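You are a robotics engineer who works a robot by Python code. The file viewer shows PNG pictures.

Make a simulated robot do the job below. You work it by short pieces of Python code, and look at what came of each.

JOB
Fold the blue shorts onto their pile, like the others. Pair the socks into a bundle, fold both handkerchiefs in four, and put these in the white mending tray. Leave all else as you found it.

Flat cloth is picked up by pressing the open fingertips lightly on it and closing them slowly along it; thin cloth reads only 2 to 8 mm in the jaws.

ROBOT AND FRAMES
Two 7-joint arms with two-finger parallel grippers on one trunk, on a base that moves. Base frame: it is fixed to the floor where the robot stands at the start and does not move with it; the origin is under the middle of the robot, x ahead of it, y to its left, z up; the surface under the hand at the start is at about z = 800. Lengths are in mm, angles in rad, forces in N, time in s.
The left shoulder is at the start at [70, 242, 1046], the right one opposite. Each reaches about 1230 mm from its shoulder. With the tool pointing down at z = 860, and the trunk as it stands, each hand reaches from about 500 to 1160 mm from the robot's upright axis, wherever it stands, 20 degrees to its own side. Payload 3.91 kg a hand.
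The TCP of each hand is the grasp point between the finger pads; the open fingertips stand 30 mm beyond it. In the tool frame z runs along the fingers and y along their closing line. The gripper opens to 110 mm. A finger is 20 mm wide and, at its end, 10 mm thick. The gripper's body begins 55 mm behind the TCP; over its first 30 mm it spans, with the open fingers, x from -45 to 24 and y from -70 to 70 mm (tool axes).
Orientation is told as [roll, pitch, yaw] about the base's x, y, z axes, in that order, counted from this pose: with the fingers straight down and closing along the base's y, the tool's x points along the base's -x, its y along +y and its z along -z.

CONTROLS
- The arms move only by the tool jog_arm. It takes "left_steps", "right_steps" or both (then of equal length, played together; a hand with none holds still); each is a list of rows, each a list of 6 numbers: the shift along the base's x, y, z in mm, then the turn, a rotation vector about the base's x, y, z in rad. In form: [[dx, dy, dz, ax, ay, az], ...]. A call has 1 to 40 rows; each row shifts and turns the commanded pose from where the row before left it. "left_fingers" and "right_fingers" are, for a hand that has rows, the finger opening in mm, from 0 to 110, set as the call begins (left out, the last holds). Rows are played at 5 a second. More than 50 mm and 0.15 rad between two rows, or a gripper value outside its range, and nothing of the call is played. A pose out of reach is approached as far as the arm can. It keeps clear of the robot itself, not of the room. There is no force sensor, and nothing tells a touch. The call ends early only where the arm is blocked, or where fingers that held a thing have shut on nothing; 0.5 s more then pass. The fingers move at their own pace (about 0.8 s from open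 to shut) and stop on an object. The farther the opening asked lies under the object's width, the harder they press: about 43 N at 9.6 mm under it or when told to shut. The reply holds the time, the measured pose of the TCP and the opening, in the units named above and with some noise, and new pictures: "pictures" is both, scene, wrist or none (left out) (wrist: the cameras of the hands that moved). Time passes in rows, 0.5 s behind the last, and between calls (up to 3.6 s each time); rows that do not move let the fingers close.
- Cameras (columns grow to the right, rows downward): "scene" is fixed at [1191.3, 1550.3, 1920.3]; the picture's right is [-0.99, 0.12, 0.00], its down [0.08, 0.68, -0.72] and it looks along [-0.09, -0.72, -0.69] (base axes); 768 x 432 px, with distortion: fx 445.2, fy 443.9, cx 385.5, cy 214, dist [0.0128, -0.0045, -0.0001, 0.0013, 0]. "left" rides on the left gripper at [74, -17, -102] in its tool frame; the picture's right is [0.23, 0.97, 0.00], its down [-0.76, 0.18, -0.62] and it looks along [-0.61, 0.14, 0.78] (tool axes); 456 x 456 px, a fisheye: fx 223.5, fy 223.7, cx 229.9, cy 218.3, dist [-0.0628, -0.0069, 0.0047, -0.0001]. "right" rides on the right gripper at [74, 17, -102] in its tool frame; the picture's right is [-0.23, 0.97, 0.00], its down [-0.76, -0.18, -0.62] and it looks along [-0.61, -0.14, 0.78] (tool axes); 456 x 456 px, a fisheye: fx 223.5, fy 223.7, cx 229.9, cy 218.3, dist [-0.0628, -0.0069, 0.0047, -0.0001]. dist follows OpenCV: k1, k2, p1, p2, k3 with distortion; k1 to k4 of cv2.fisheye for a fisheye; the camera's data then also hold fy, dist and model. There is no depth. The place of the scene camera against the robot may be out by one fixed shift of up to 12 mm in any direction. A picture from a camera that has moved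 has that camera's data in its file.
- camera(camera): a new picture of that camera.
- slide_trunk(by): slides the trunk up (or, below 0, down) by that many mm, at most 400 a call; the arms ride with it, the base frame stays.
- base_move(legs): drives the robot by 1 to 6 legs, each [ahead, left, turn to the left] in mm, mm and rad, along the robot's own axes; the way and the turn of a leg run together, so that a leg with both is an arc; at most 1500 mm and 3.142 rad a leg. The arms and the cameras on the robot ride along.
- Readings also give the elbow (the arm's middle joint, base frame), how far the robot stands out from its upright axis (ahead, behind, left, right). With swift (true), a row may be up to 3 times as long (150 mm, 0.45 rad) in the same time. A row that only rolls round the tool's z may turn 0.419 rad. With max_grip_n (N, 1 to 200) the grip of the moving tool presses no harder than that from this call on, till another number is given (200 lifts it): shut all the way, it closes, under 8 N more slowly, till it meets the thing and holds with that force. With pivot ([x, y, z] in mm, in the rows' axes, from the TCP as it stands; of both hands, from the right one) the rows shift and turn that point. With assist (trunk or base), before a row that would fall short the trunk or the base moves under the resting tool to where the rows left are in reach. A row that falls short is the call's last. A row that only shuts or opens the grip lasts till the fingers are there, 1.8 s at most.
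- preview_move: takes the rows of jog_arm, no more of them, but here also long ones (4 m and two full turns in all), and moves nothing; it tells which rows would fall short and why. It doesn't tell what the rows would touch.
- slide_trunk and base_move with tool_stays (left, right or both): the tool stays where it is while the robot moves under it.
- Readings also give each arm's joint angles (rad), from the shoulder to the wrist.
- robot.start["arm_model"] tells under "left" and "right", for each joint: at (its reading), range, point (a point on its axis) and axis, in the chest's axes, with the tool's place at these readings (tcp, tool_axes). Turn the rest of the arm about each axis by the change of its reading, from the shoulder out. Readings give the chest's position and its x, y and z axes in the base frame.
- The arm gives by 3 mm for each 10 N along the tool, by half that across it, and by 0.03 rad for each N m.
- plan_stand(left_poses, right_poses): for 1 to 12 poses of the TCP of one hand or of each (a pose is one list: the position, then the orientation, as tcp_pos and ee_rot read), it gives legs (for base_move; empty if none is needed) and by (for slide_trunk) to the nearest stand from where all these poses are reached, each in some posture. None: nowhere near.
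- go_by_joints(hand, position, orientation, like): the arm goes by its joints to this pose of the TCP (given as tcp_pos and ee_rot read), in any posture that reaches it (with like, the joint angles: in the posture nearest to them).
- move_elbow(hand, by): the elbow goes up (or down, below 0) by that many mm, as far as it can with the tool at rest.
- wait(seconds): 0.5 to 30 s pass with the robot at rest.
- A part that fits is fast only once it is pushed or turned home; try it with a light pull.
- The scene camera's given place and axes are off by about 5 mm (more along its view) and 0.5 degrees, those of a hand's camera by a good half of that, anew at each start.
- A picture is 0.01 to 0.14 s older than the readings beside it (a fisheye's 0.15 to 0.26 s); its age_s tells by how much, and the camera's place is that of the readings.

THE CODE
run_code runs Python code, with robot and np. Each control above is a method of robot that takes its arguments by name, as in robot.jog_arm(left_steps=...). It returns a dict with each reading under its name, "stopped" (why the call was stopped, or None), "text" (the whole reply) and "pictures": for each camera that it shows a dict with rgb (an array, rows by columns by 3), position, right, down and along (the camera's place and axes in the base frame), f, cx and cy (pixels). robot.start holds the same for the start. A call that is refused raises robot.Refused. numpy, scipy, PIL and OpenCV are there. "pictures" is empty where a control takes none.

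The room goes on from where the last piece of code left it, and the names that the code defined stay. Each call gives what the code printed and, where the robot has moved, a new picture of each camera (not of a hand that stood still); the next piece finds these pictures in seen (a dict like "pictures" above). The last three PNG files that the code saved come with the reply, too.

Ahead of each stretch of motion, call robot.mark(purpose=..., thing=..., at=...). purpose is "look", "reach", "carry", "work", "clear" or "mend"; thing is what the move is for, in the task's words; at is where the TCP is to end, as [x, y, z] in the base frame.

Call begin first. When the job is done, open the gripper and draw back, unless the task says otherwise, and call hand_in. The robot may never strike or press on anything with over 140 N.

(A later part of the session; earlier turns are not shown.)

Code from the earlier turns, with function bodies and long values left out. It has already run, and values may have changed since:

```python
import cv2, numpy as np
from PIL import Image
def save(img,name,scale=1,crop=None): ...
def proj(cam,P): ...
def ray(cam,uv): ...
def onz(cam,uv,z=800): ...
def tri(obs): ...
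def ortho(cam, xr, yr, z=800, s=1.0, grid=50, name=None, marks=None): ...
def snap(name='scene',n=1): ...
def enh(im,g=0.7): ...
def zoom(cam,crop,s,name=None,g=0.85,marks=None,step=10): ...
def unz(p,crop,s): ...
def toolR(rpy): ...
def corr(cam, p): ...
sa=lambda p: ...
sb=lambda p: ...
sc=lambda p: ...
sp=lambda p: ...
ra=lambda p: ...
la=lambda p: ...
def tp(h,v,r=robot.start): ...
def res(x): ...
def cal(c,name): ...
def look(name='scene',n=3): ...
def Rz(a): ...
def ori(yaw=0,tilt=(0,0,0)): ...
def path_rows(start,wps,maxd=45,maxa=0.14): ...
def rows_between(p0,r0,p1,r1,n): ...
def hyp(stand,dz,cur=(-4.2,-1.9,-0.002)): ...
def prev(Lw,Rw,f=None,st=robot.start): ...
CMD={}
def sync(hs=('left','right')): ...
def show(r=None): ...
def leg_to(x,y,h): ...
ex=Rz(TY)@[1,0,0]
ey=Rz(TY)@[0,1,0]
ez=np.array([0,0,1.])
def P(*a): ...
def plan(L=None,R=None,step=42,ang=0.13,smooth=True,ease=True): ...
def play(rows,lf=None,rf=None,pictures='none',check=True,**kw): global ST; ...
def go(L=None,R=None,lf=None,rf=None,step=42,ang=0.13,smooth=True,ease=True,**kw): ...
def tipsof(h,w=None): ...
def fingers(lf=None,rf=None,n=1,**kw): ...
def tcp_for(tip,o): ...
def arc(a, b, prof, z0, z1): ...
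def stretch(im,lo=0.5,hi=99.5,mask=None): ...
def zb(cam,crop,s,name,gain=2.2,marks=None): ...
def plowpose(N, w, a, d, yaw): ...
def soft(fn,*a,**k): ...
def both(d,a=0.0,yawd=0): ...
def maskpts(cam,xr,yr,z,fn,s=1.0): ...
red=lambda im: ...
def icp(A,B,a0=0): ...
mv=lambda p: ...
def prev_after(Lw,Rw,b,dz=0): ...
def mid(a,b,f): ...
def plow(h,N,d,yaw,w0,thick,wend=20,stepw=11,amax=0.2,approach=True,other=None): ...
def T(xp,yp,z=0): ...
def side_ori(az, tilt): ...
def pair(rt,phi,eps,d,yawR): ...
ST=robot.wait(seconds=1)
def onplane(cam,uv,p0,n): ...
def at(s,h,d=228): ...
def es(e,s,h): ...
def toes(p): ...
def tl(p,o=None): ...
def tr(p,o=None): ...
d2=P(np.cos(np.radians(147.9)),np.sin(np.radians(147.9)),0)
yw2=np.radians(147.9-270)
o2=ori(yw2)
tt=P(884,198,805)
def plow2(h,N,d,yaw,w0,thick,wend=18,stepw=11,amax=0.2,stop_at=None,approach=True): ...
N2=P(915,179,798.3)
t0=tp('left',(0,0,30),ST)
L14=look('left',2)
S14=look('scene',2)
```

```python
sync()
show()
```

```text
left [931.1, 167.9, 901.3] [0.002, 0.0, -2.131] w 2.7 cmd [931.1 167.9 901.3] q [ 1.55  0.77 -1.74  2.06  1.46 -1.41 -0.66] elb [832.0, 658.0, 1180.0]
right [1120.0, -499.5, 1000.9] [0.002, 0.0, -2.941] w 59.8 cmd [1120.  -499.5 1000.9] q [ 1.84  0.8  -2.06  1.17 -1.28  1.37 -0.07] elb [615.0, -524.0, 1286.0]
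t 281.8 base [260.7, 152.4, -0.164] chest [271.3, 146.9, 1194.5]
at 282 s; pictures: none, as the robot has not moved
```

```python
S=look('scene',4);Lc=look('left',2)
ortho(S,(800,1300),(-150,400),z=803,s=1.8,name='a.png')
Image.fromarray(cv2.resize(enh(Lc['rgb'],0.85),None,fx=2,fy=2,interpolation=cv2.INTER_CUBIC)).save('b.png')
Image.fromarray(cv2.resize(enh(S['rgb'],0.85),None,fx=1.6,fy=1.6,interpolation=cv2.INTER_CUBIC)).save('c.png')
print(d2,yw2,tp('left',(0,0,30),ST))
```

```text
[-0.847  0.531  0.   ] -2.131047016685076 [931.151 167.868 871.3  ]
at 282 s; pictures: a.png, b.png, c.png
```

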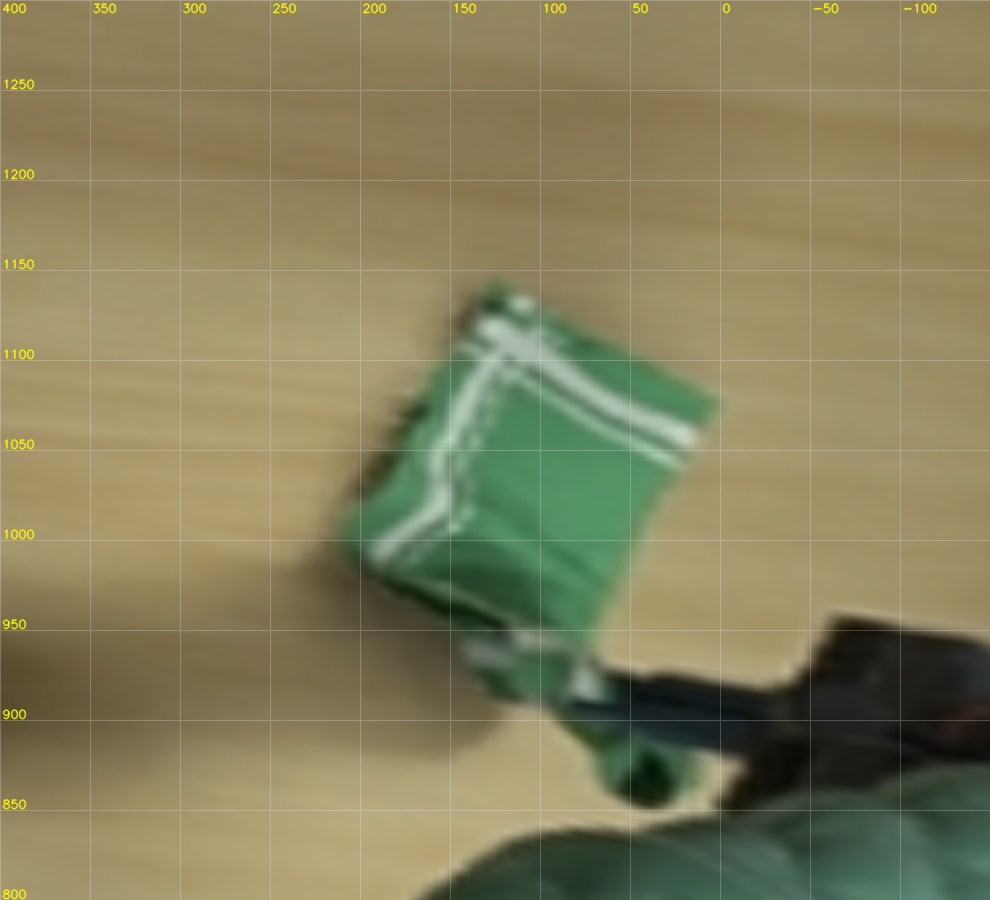

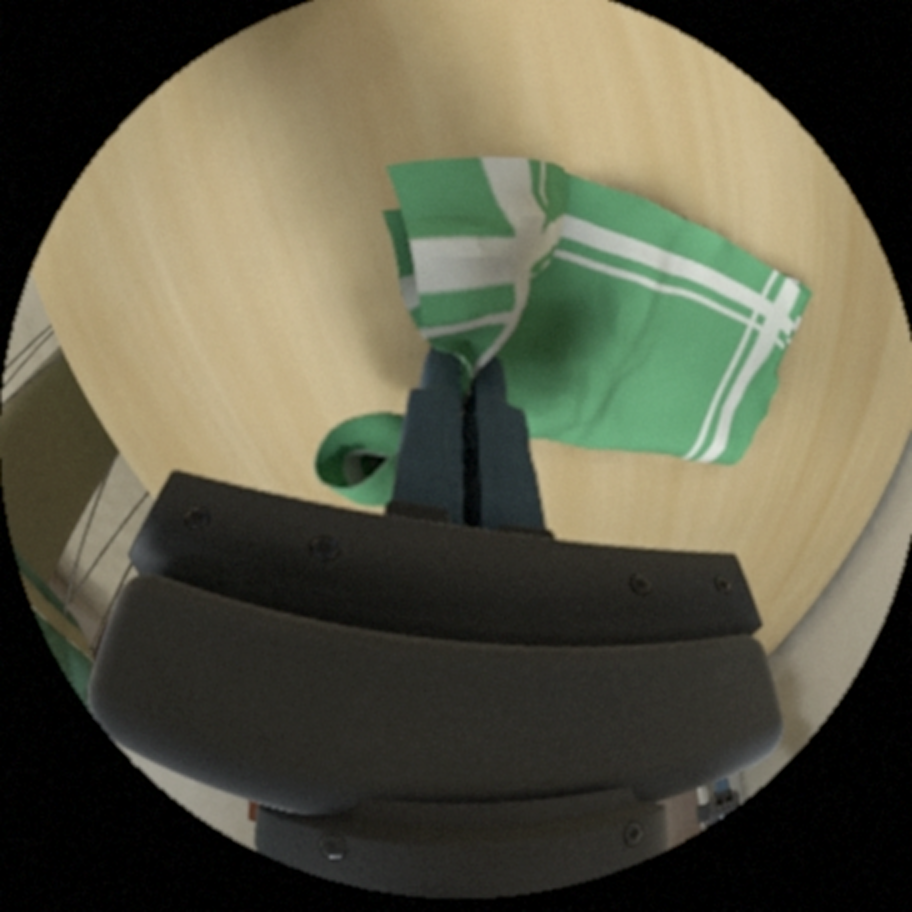

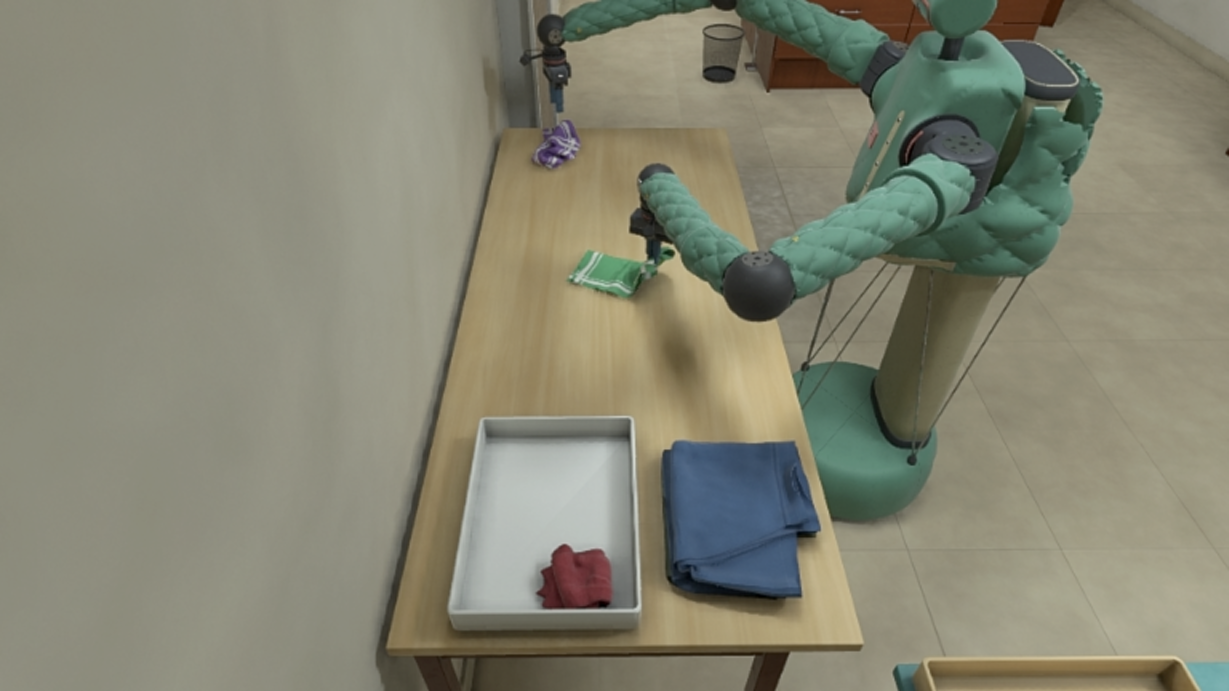

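```python
print([ (j['range']) for j in robot.start['arm_model']['left']['joints']] if 'joints' in robot.start['arm_model']['left'] else robot.start['arm_model']['left'].keys())
F=P(1110,65,0)
ax2=np.cross(ez,-d2)  # rotation that moves the top of the hand toward -d2
def o_lean(a): return ori(yw2,a*ax2)
print(o_lean(0.4).apply([0,0,1]))
for lean in (0.5,0.35,0.2):
    W=[tl(F+150*d2+P(0,0,878),o_lean(lean*0.4)),tl(F+100*d2+P(0,0,858),o_lean(lean*0.8)),tl(F+64*d2+P(0,0,826),o_lean(lean))]
    rows=plan(L=W,step=25)
    t=robot.preview_move(left_steps=rows['left'].tolist())['text'];print(lean,t[:300])
```

```text
dict_keys(['at', 'range', 'point', 'axis', 'slides', 'tcp', 'tool_axes'])
[ 0.33  -0.207  0.921]
0.5 every row is in reach
0.35 every row is in reach
0.2 every row is in reach
at 282 s; pictures: scene
```

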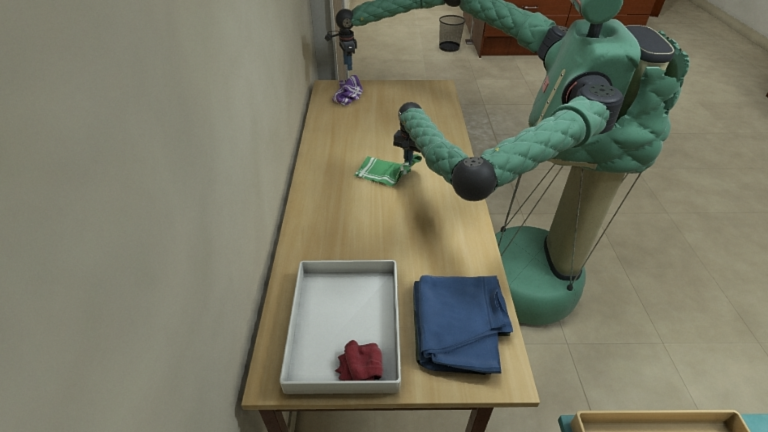

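```python
print(robot.start['arm_model']['left']['range'])
lean=0.5
W=[tl(F+150*d2+P(0,0,878),o_lean(lean*0.4)),tl(F+100*d2+P(0,0,858),o_lean(lean*0.8)),tl(F+64*d2+P(0,0,826),o_lean(lean))]
robot.mark(purpose='work',thing='green handkerchief',at=W[-1][0].tolist())
go(L=W,step=25)
show()
S=look('scene',4);Lc=look('left',2)
ortho(S,(900,1250),(-50,300),z=803,s=2.4,name='a.png')
Image.fromarray(cv2.resize(enh(Lc['rgb'],0.85),None,fx=2,fy=2,interpolation=cv2.INTER_CUBIC)).save('b.png')
ortho(Lc,(900,1250),(-50,300),z=803,s=2.4,name='c.png')
```

```text
[[-1.15192, 2.96706], [-0.40143, 2.56563], [-2.56563, 2.56563], [0.03491, 2.51327], [-2.86234, 2.86234], [-2.00713, 2.00713], [-3.00197, 3.00197]]
left [1067.8, 91.3, 852.6] [-0.497, -0.003, -2.127] w 2.7 cmd [1068.    91.4  852.3] q [ 1.49  0.4  -1.77  1.38  1.81 -1.74 -1.  ] elb [899.0, 474.0, 1150.0]
right [1119.9, -499.3, 1001.1] [0.002, 0.0, -2.941] w 59.8 cmd [1120.  -499.5 1000.9] q [ 1.84  0.8  -2.06  1.18 -1.29  1.37 -0.06] elb [614.0, -525.0, 1288.0]
t 284.0 base [260.7, 152.4, -0.164] chest [272.6, 145.4, 1196.0]
at 284 s; pictures: scene, left, a.png, b.png, c.png
```

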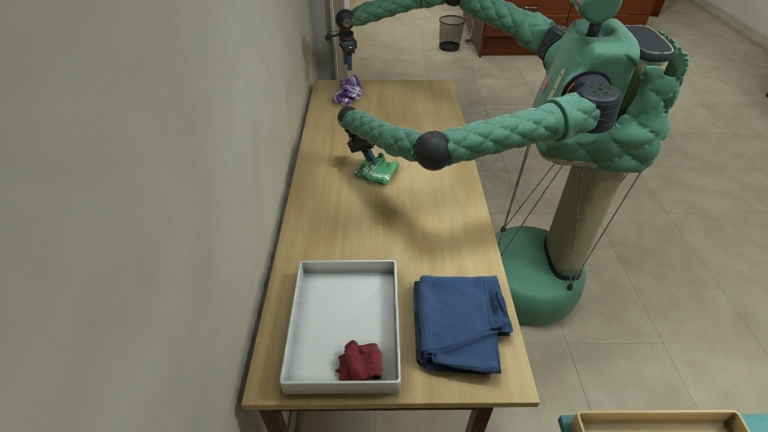

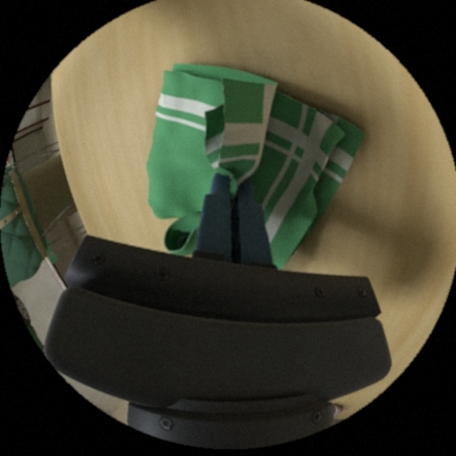

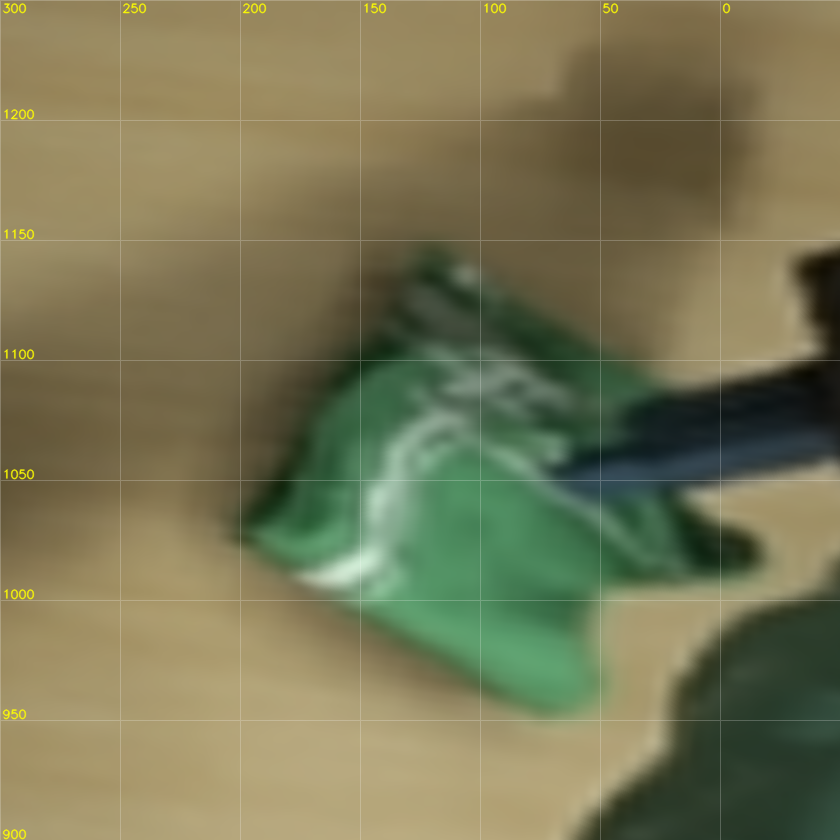

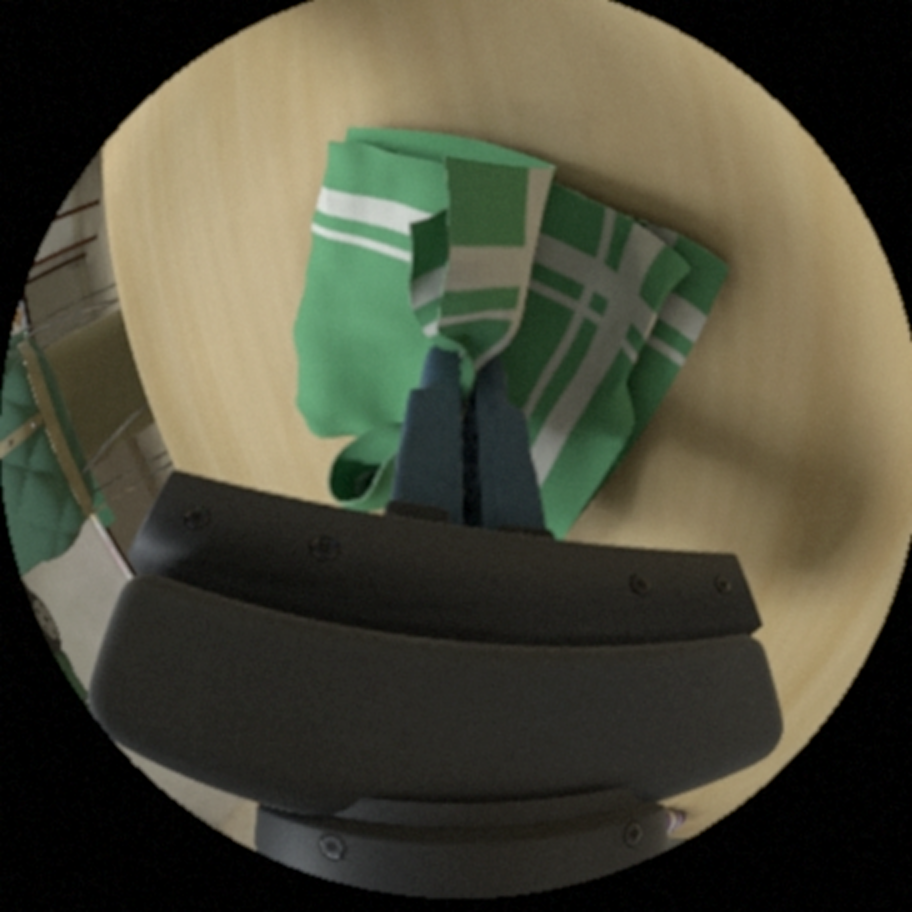

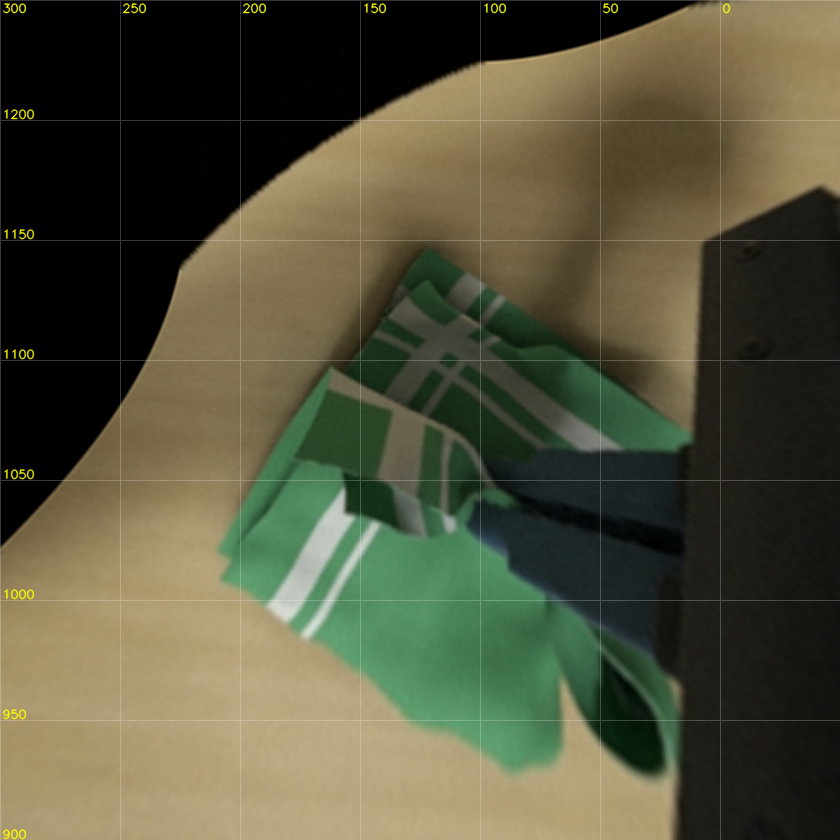

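```python
W=[tl(F+56*d2+P(0,0,810),o_lean(0.4))]
robot.mark(purpose='work',thing='green handkerchief',at=W[-1][0].tolist())
go(L=W,step=14)
# B = inner (+d2) finger; pose by B's inner tip edge
def poseB(s,z,w,lean):
    o=o_lean(lean); u=(-d2*np.cos(lean)-ez*np.sin(lean))
    c=F+s*d2+P(0,0,z)+u*w/2
    return (tcp_for(c,o),o)
soft(go,L=[poseB(66,815,25,0.2),poseB(74,811,48,-0.05)],lf=48,step=12,ease=False)
show()
S=look('scene',4);Lc=look('left',2)
ortho(S,(900,1250),(-50,300),z=803,s=2.4,name='a.png')
Image.fromarray(cv2.resize(enh(Lc['rgb'],0.85),None,fx=2,fy=2,interpolation=cv2.INTER_CUBIC)).save('b.png')
ortho(Lc,(900,1250),(-50,300),z=803,s=2.4,name='c.png')
```

```text
left [1066.4, 92.9, 842.5] [0.052, 0.0, -2.129] w 47.9 cmd [1066.3   92.4  842.2] q [ 1.5   0.57 -1.76  1.68  1.44 -1.31 -0.83] elb [876.0, 559.0, 1152.0]
right [1119.4, -499.4, 1001.4] [0.002, 0.0, -2.943] w 59.8 cmd [1120.  -499.5 1000.9] q [ 1.84  0.8  -2.06  1.17 -1.28  1.37 -0.07] elb [614.0, -524.0, 1286.0]
t 286.3 base [260.8, 152.3, -0.166] chest [271.6, 146.6, 1193.7]
at 286 s; pictures: scene, left, a.png, b.png, c.png
```

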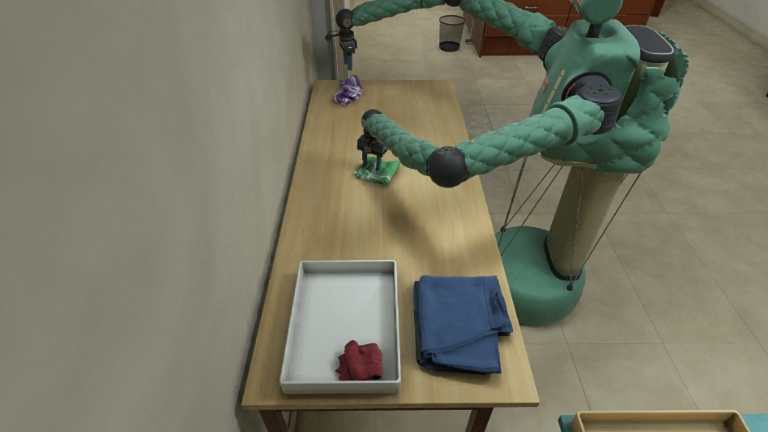

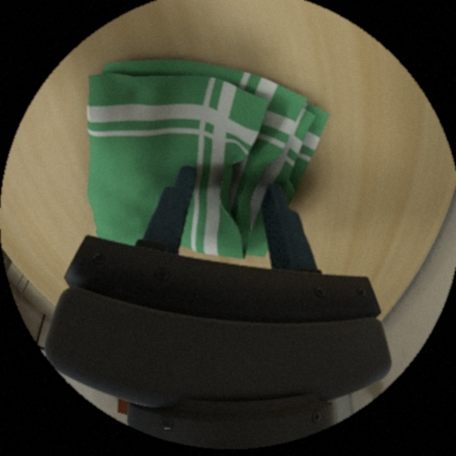

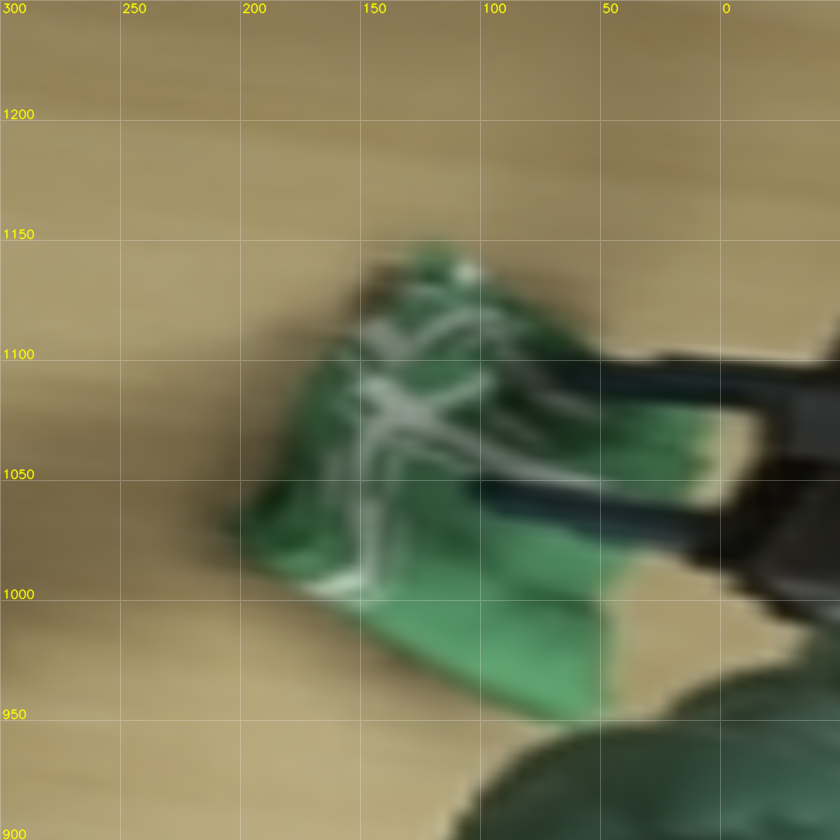

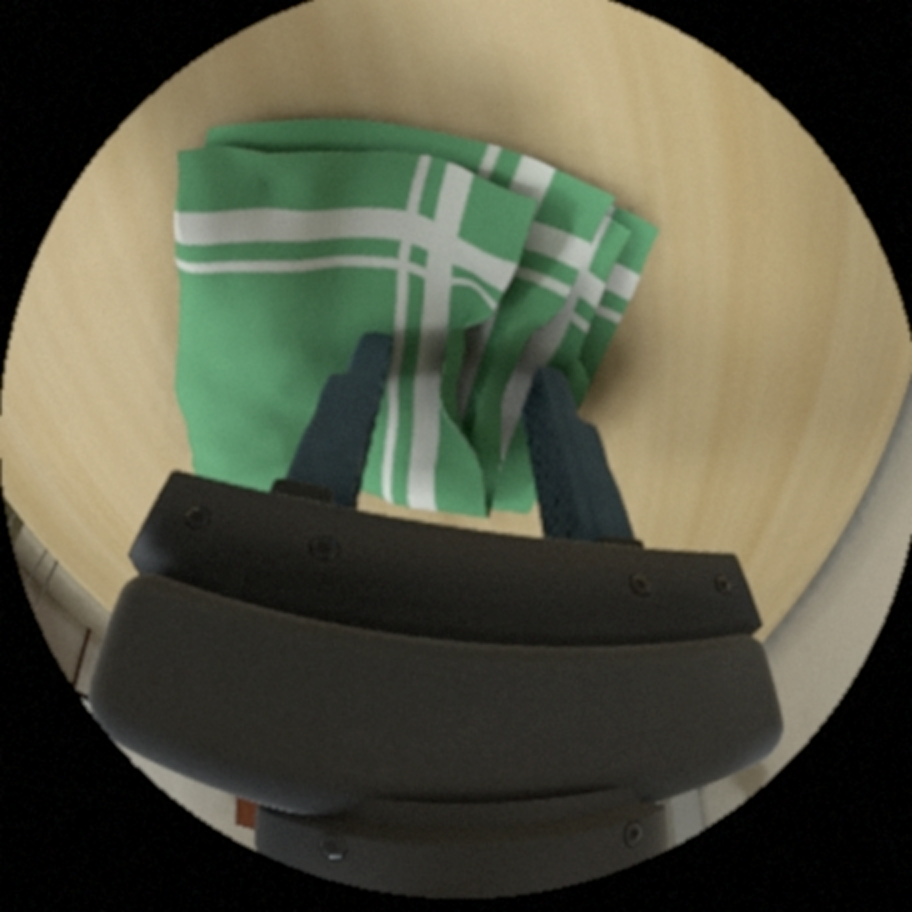

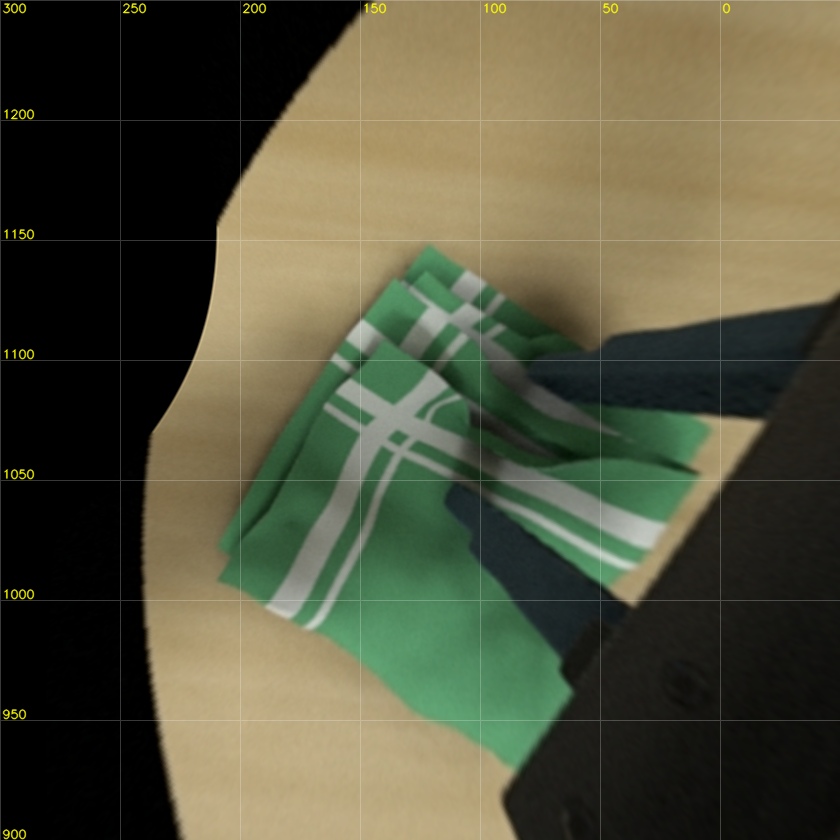

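```python
n2=P(0.531,0.847,0)
def poseB2(s,t,z,w,lean):
    p,o=poseB(s,z,w,lean);return (p+t*n2,o)
W=[poseB2(72,14,803.2,48,-0.12),poseB2(50,16,803.0,48,-0.12)]
robot.mark(purpose='work',thing='green handkerchief',at=W[-1][0].tolist())
soft(go,L=W,step=9,smooth=False,ease=False)
show()
Lc=look('left',2)
Image.fromarray(cv2.resize(enh(Lc['rgb'],0.85),None,fx=2,fy=2,interpolation=cv2.INTER_CUBIC)).save('b.png')
ortho(Lc,(900,1250),(-50,300),z=803,s=2.4,name='c.png')
```

```text
left [1093.7, 94.6, 836.5] [0.114, 0.0, -2.129] w 47.9 cmd [1093.3   94.4  835.7] q [ 1.49  0.57 -1.76  1.64  1.4  -1.25 -0.86] elb [876.0, 559.0, 1149.0]
right [1119.8, -499.0, 1001.0] [0.002, 0.0, -2.941] w 59.8 cmd [1120.  -499.5 1000.9] q [ 1.85  0.8  -2.06  1.17 -1.28  1.37 -0.07] elb [614.0, -524.0, 1285.0]
t 287.8 base [260.7, 152.4, -0.164] chest [271.7, 146.3, 1192.8]
at 288 s; pictures: scene, left, b.png, c.png
```

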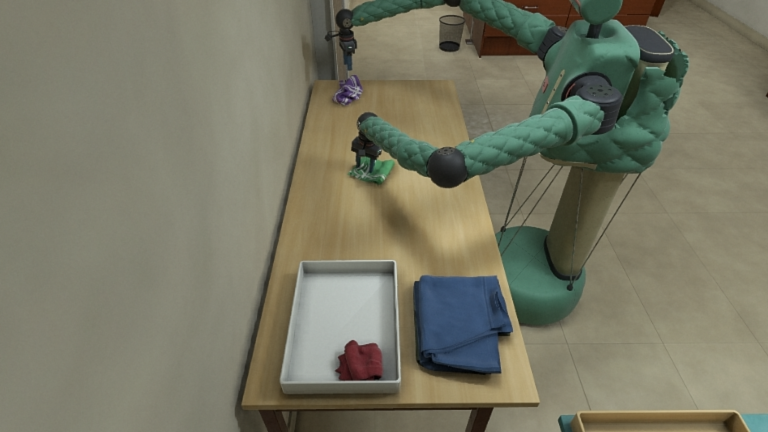

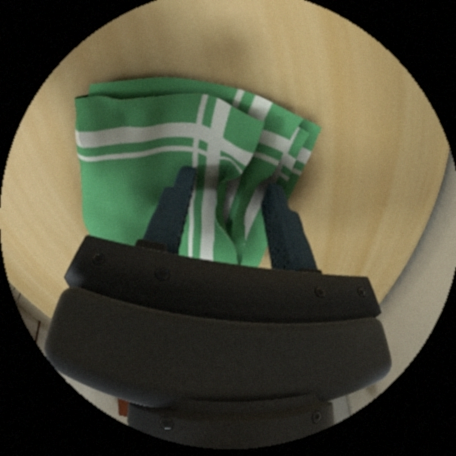

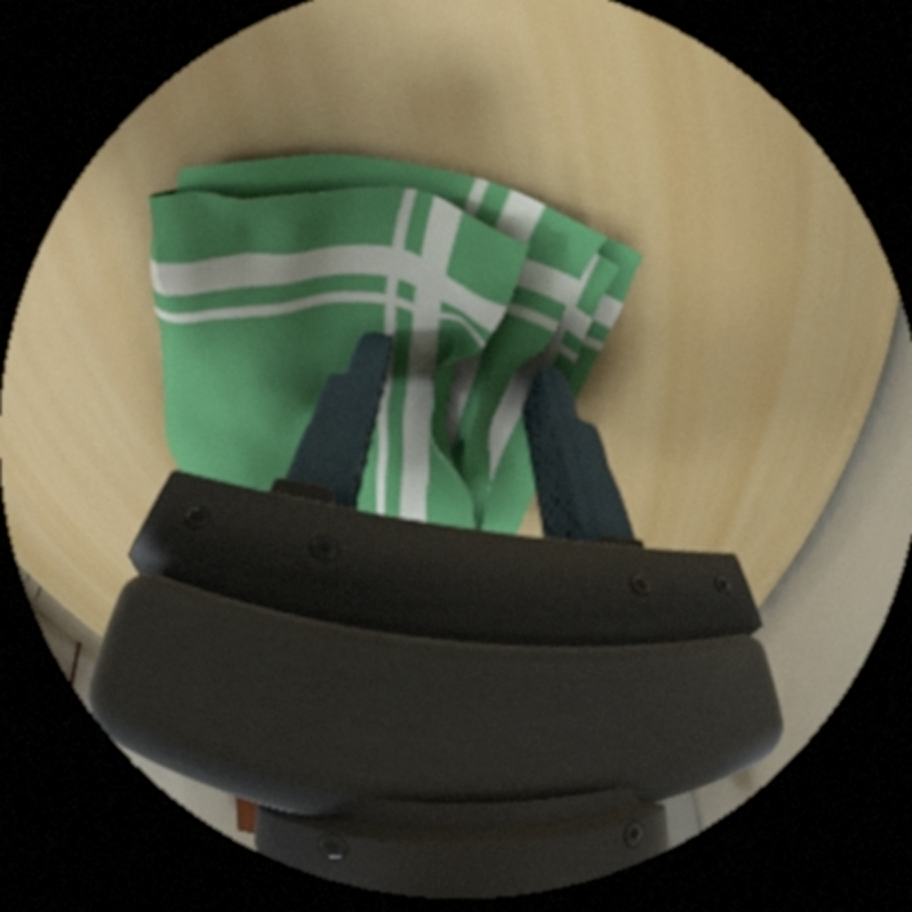

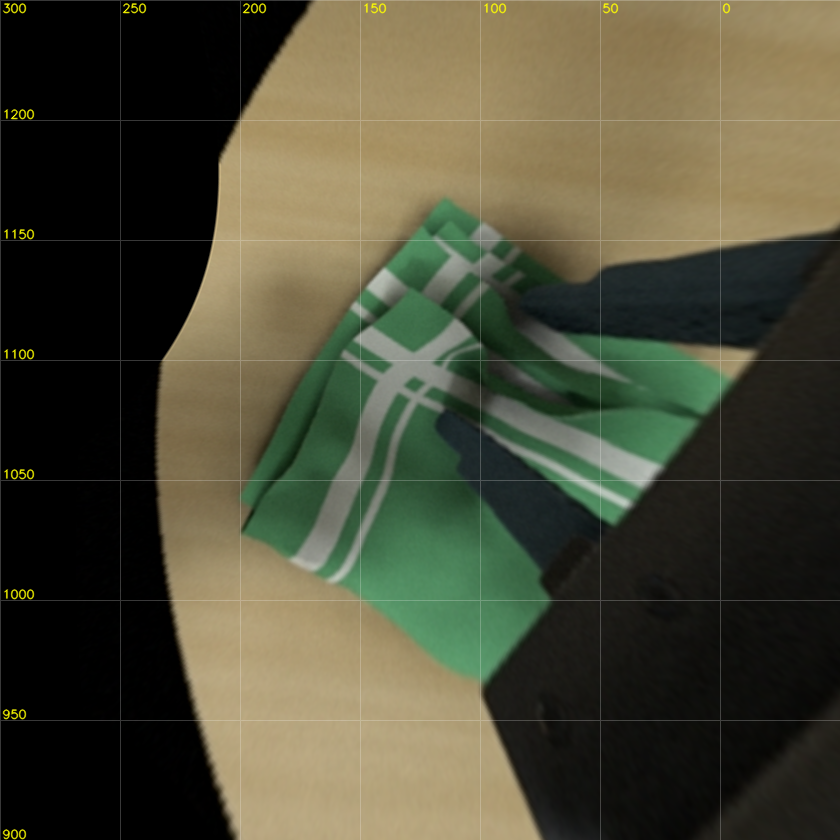

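```python
W=[poseB2(45,14,805.0,48,-0.12),poseB2(5,6,804.8,48,-0.12)]
robot.mark(purpose='work',thing='green handkerchief',at=W[-1][0].tolist())
soft(go,L=W,step=12,smooth=False,ease=False)
show()
Lc=look('left',2)
Image.fromarray(cv2.resize(enh(Lc['rgb'],0.85),None,fx=2,fy=2,interpolation=cv2.INTER_CUBIC)).save('b.png')
ortho(Lc,(900,1250),(-50,300),z=803,s=2.4,name='c.png')
```

```text
left [1126.0, 61.9, 837.0] [0.115, 0.0, -2.129] w 47.9 cmd [1126.1   62.   837.5] q [ 1.48  0.49 -1.74  1.52  1.42 -1.26 -0.9 ] elb [888.0, 520.0, 1144.0]
right [1119.9, -499.3, 1000.7] [0.002, 0.0, -2.941] w 59.8 cmd [1120.  -499.5 1000.9] q [ 1.85  0.8  -2.06  1.18 -1.29  1.37 -0.06] elb [614.0, -524.0, 1286.0]
t 289.0 base [260.7, 152.4, -0.164] chest [272.3, 145.5, 1192.8]
at 289 s; pictures: scene, left, b.png, c.png
```

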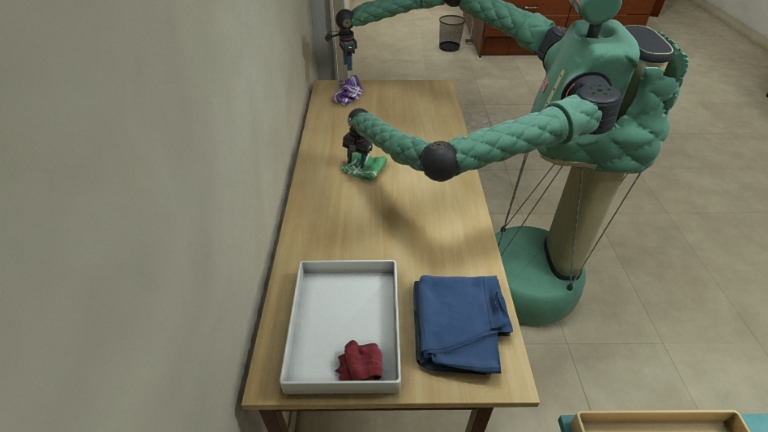

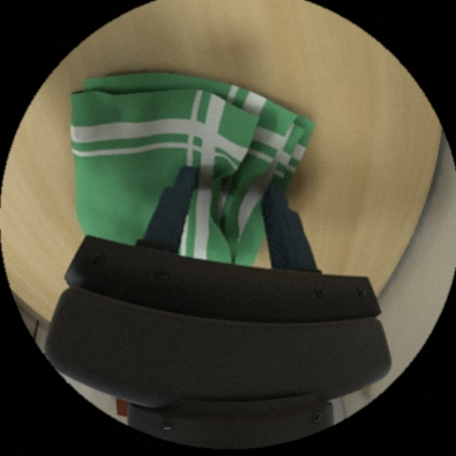

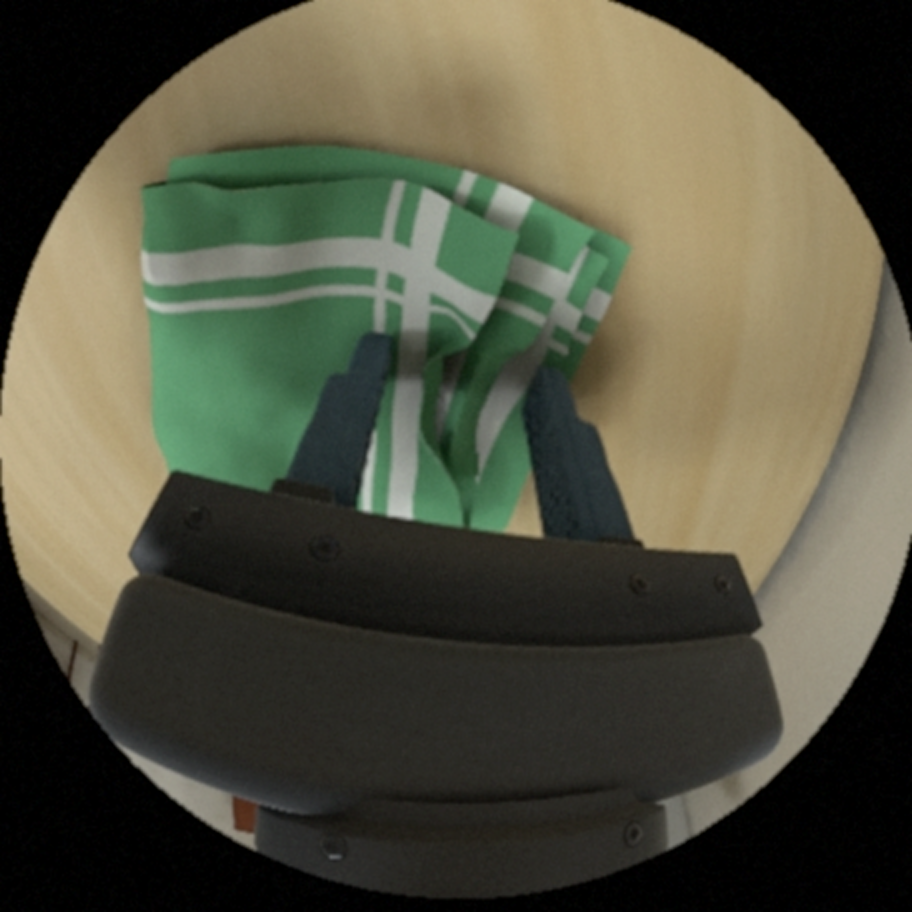

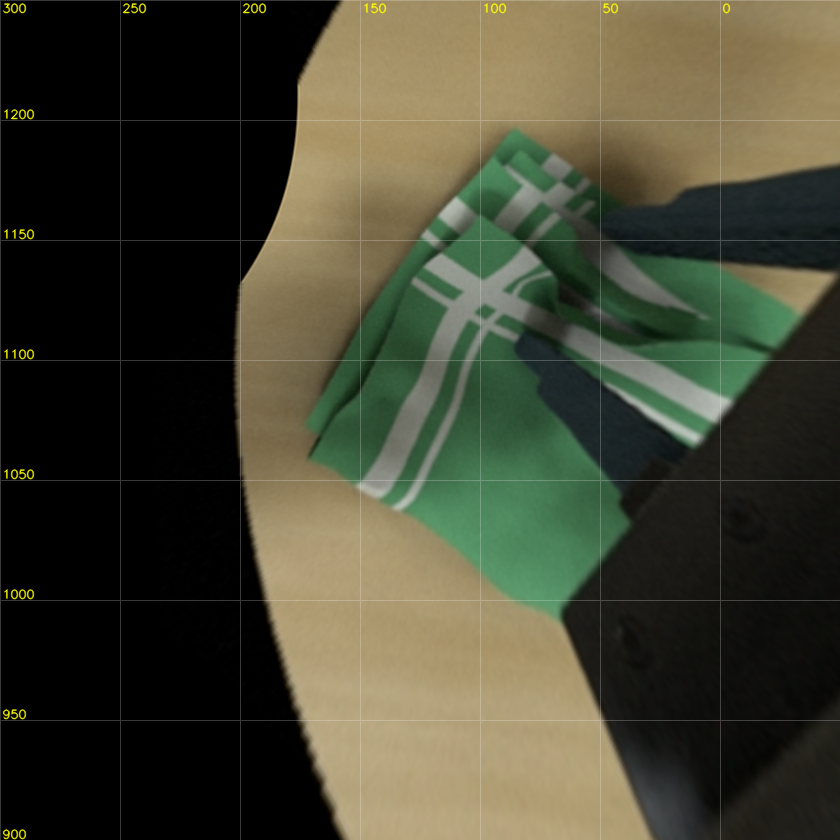

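```python
p0=tp('left',(0,0,30),ST)
W=[tl(p0+P(-6,4,30),o_lean(-0.08)),tl(P(1040,100,875),ori(yw2))]
robot.mark(purpose='reach',thing='green handkerchief',at=W[-1][0].tolist())
soft(go,L=W,step=25,lf=62)
show()
S=look('scene',4);Lc=look('left',2);Lg=Lc
ortho(S,(900,1250),(-100,250),z=803,s=2.4,name='a.png')
Image.fromarray(cv2.resize(enh(Lc['rgb'],0.85),None,fx=2,fy=2,interpolation=cv2.INTER_CUBIC)).save('b.png')
ortho(Lc,(900,1250),(-100,250),z=803,s=2.4,name='c.png')
```

```text
left [1040.3, 99.9, 904.1] [0.003, -0.003, -2.129] w 61.9 cmd [1040.  100.  905.] q [ 1.57  0.6  -1.74  1.76  1.53 -1.4  -0.8 ] elb [873.0, 573.0, 1185.0]
right [1119.7, -499.3, 1001.1] [0.002, 0.0, -2.943] w 59.8 cmd [1120.  -499.5 1000.9] q [ 1.85  0.8  -2.06  1.17 -1.28  1.38 -0.07] elb [614.0, -524.0, 1283.0]
t 290.9 base [260.7, 152.4, -0.164] chest [271.6, 146.5, 1188.9]
at 291 s; pictures: scene, left, a.png, b.png, c.png
```

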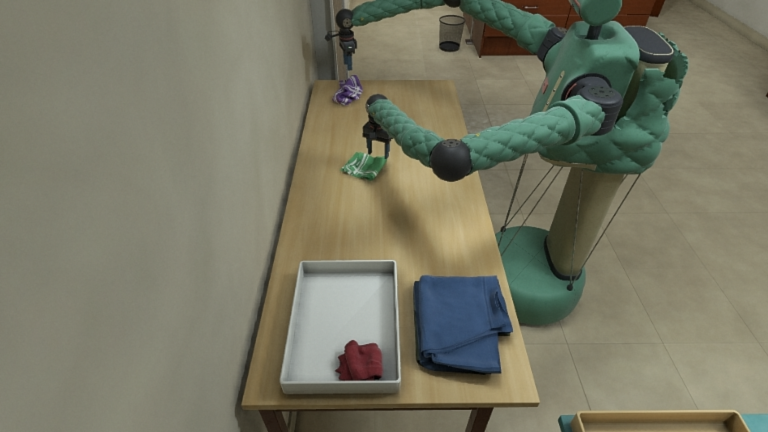

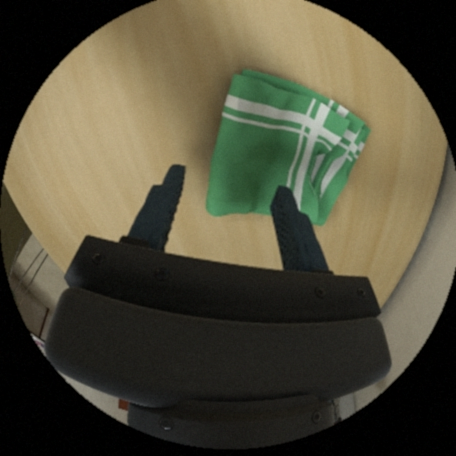

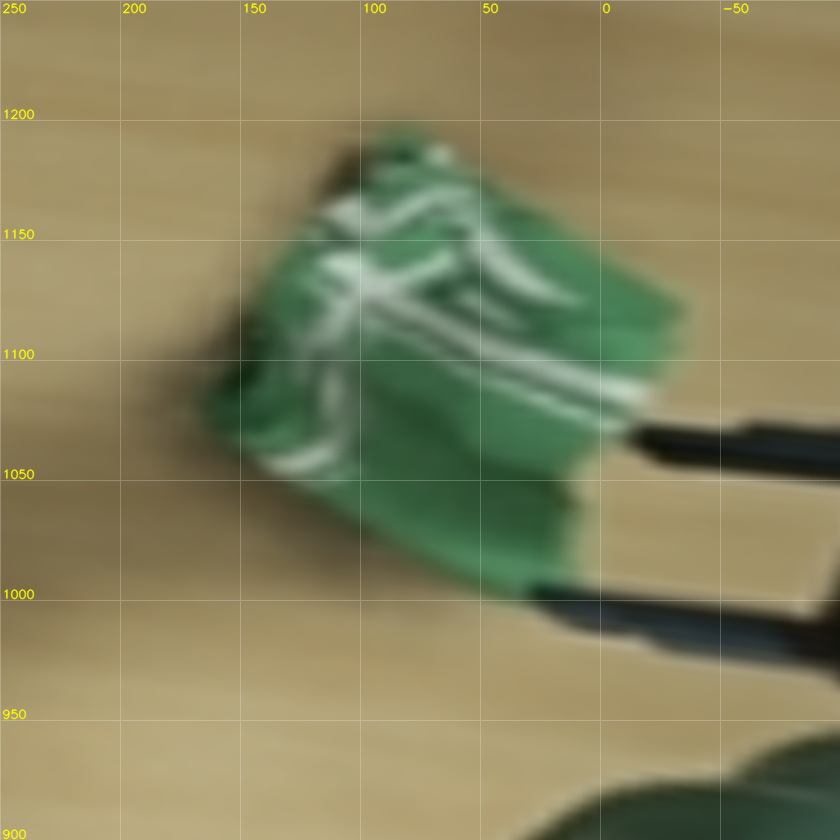

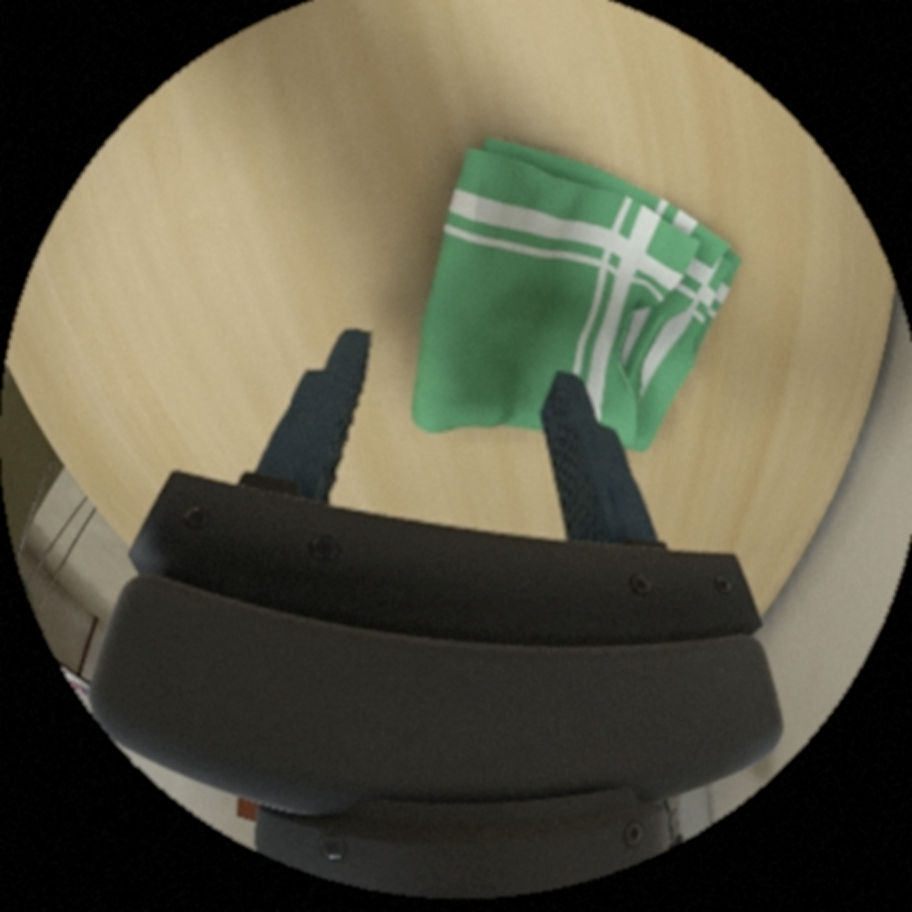

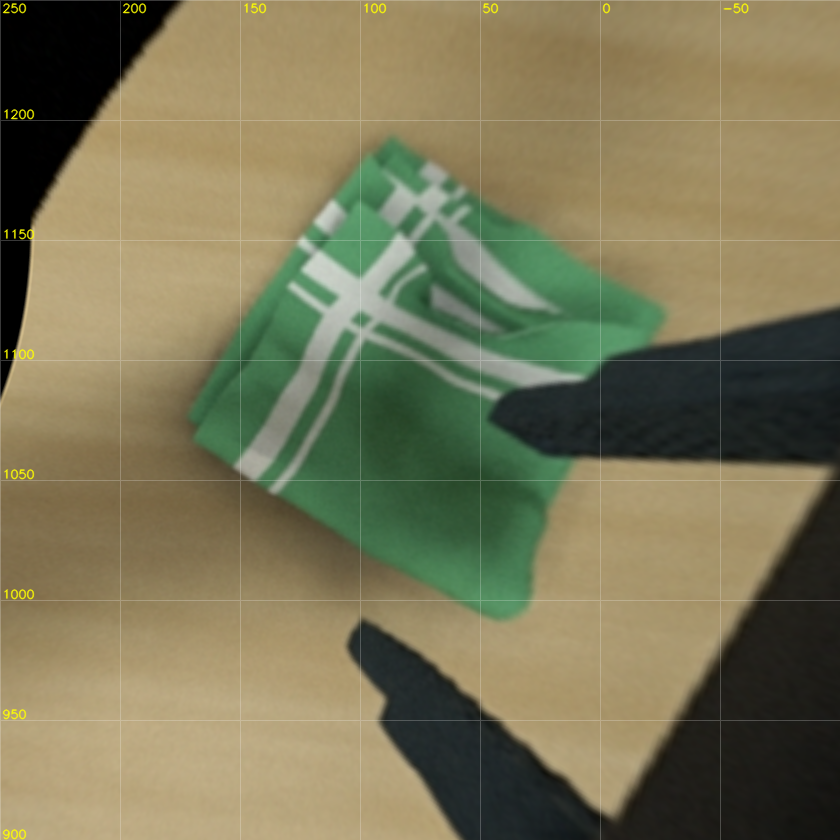

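```python
def orthoT(cam,xr,yr,z,s,name,grid=50):
    xs=np.arange(xr[1],xr[0],-1/s); ys=np.arange(yr[1],yr[0],-1/s)
    Y,X=np.meshgrid(ys,xs)
    Pw=X[...,None]*np.array(ex)+Y[...,None]*np.array(ey)+np.array([0,0,z])
    uv=proj(cam,Pw).astype(np.float32)
    im=np.ascontiguousarray(cv2.remap(cam['rgb'],uv[...,0],uv[...,1],cv2.INTER_CUBIC));ov=im.copy()
    for x in range(int(np.ceil(xr[0]/grid))*grid,int(xr[1])+1,grid):
        r=int(round((xr[1]-x)*s)); cv2.line(ov,(0,r),(im.shape[1],r),(255,0,0),1);cv2.putText(im,str(x),(2,r-2),0,0.4,(0,0,255),1,cv2.LINE_AA);cv2.putText(ov,str(x),(2,r-2),0,0.4,(0,0,255),1,cv2.LINE_AA)
    for y in range(int(np.ceil(yr[0]/grid))*grid,int(yr[1])+1,grid):
        c=int(round((yr[1]-y)*s)); cv2.line(ov,(c,0),(c,im.shape[0]),(255,0,0),1);cv2.putText(im,str(y),(c+2,12),0,0.4,(0,0,255),1,cv2.LINE_AA);cv2.putText(ov,str(y),(c+2,12),0,0.4,(0,0,255),1,cv2.LINE_AA)
    im=cv2.addWeighted(ov,0.2,im,0.8,0);Image.fromarray(im).save(name)
print(ex,ey,T(1000,1000,0))
orthoT(S,(930,1320),(700,1190),804,2,'a.png')
orthoT(S,(930,1320),(700,1190),860,2,'b.png')
```

```text
[ 0.994 -0.107  0.   ] [0.107 0.994 0.   ] [1101.077  887.485    0.   ]
at 291 s; pictures: a.png, b.png
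```

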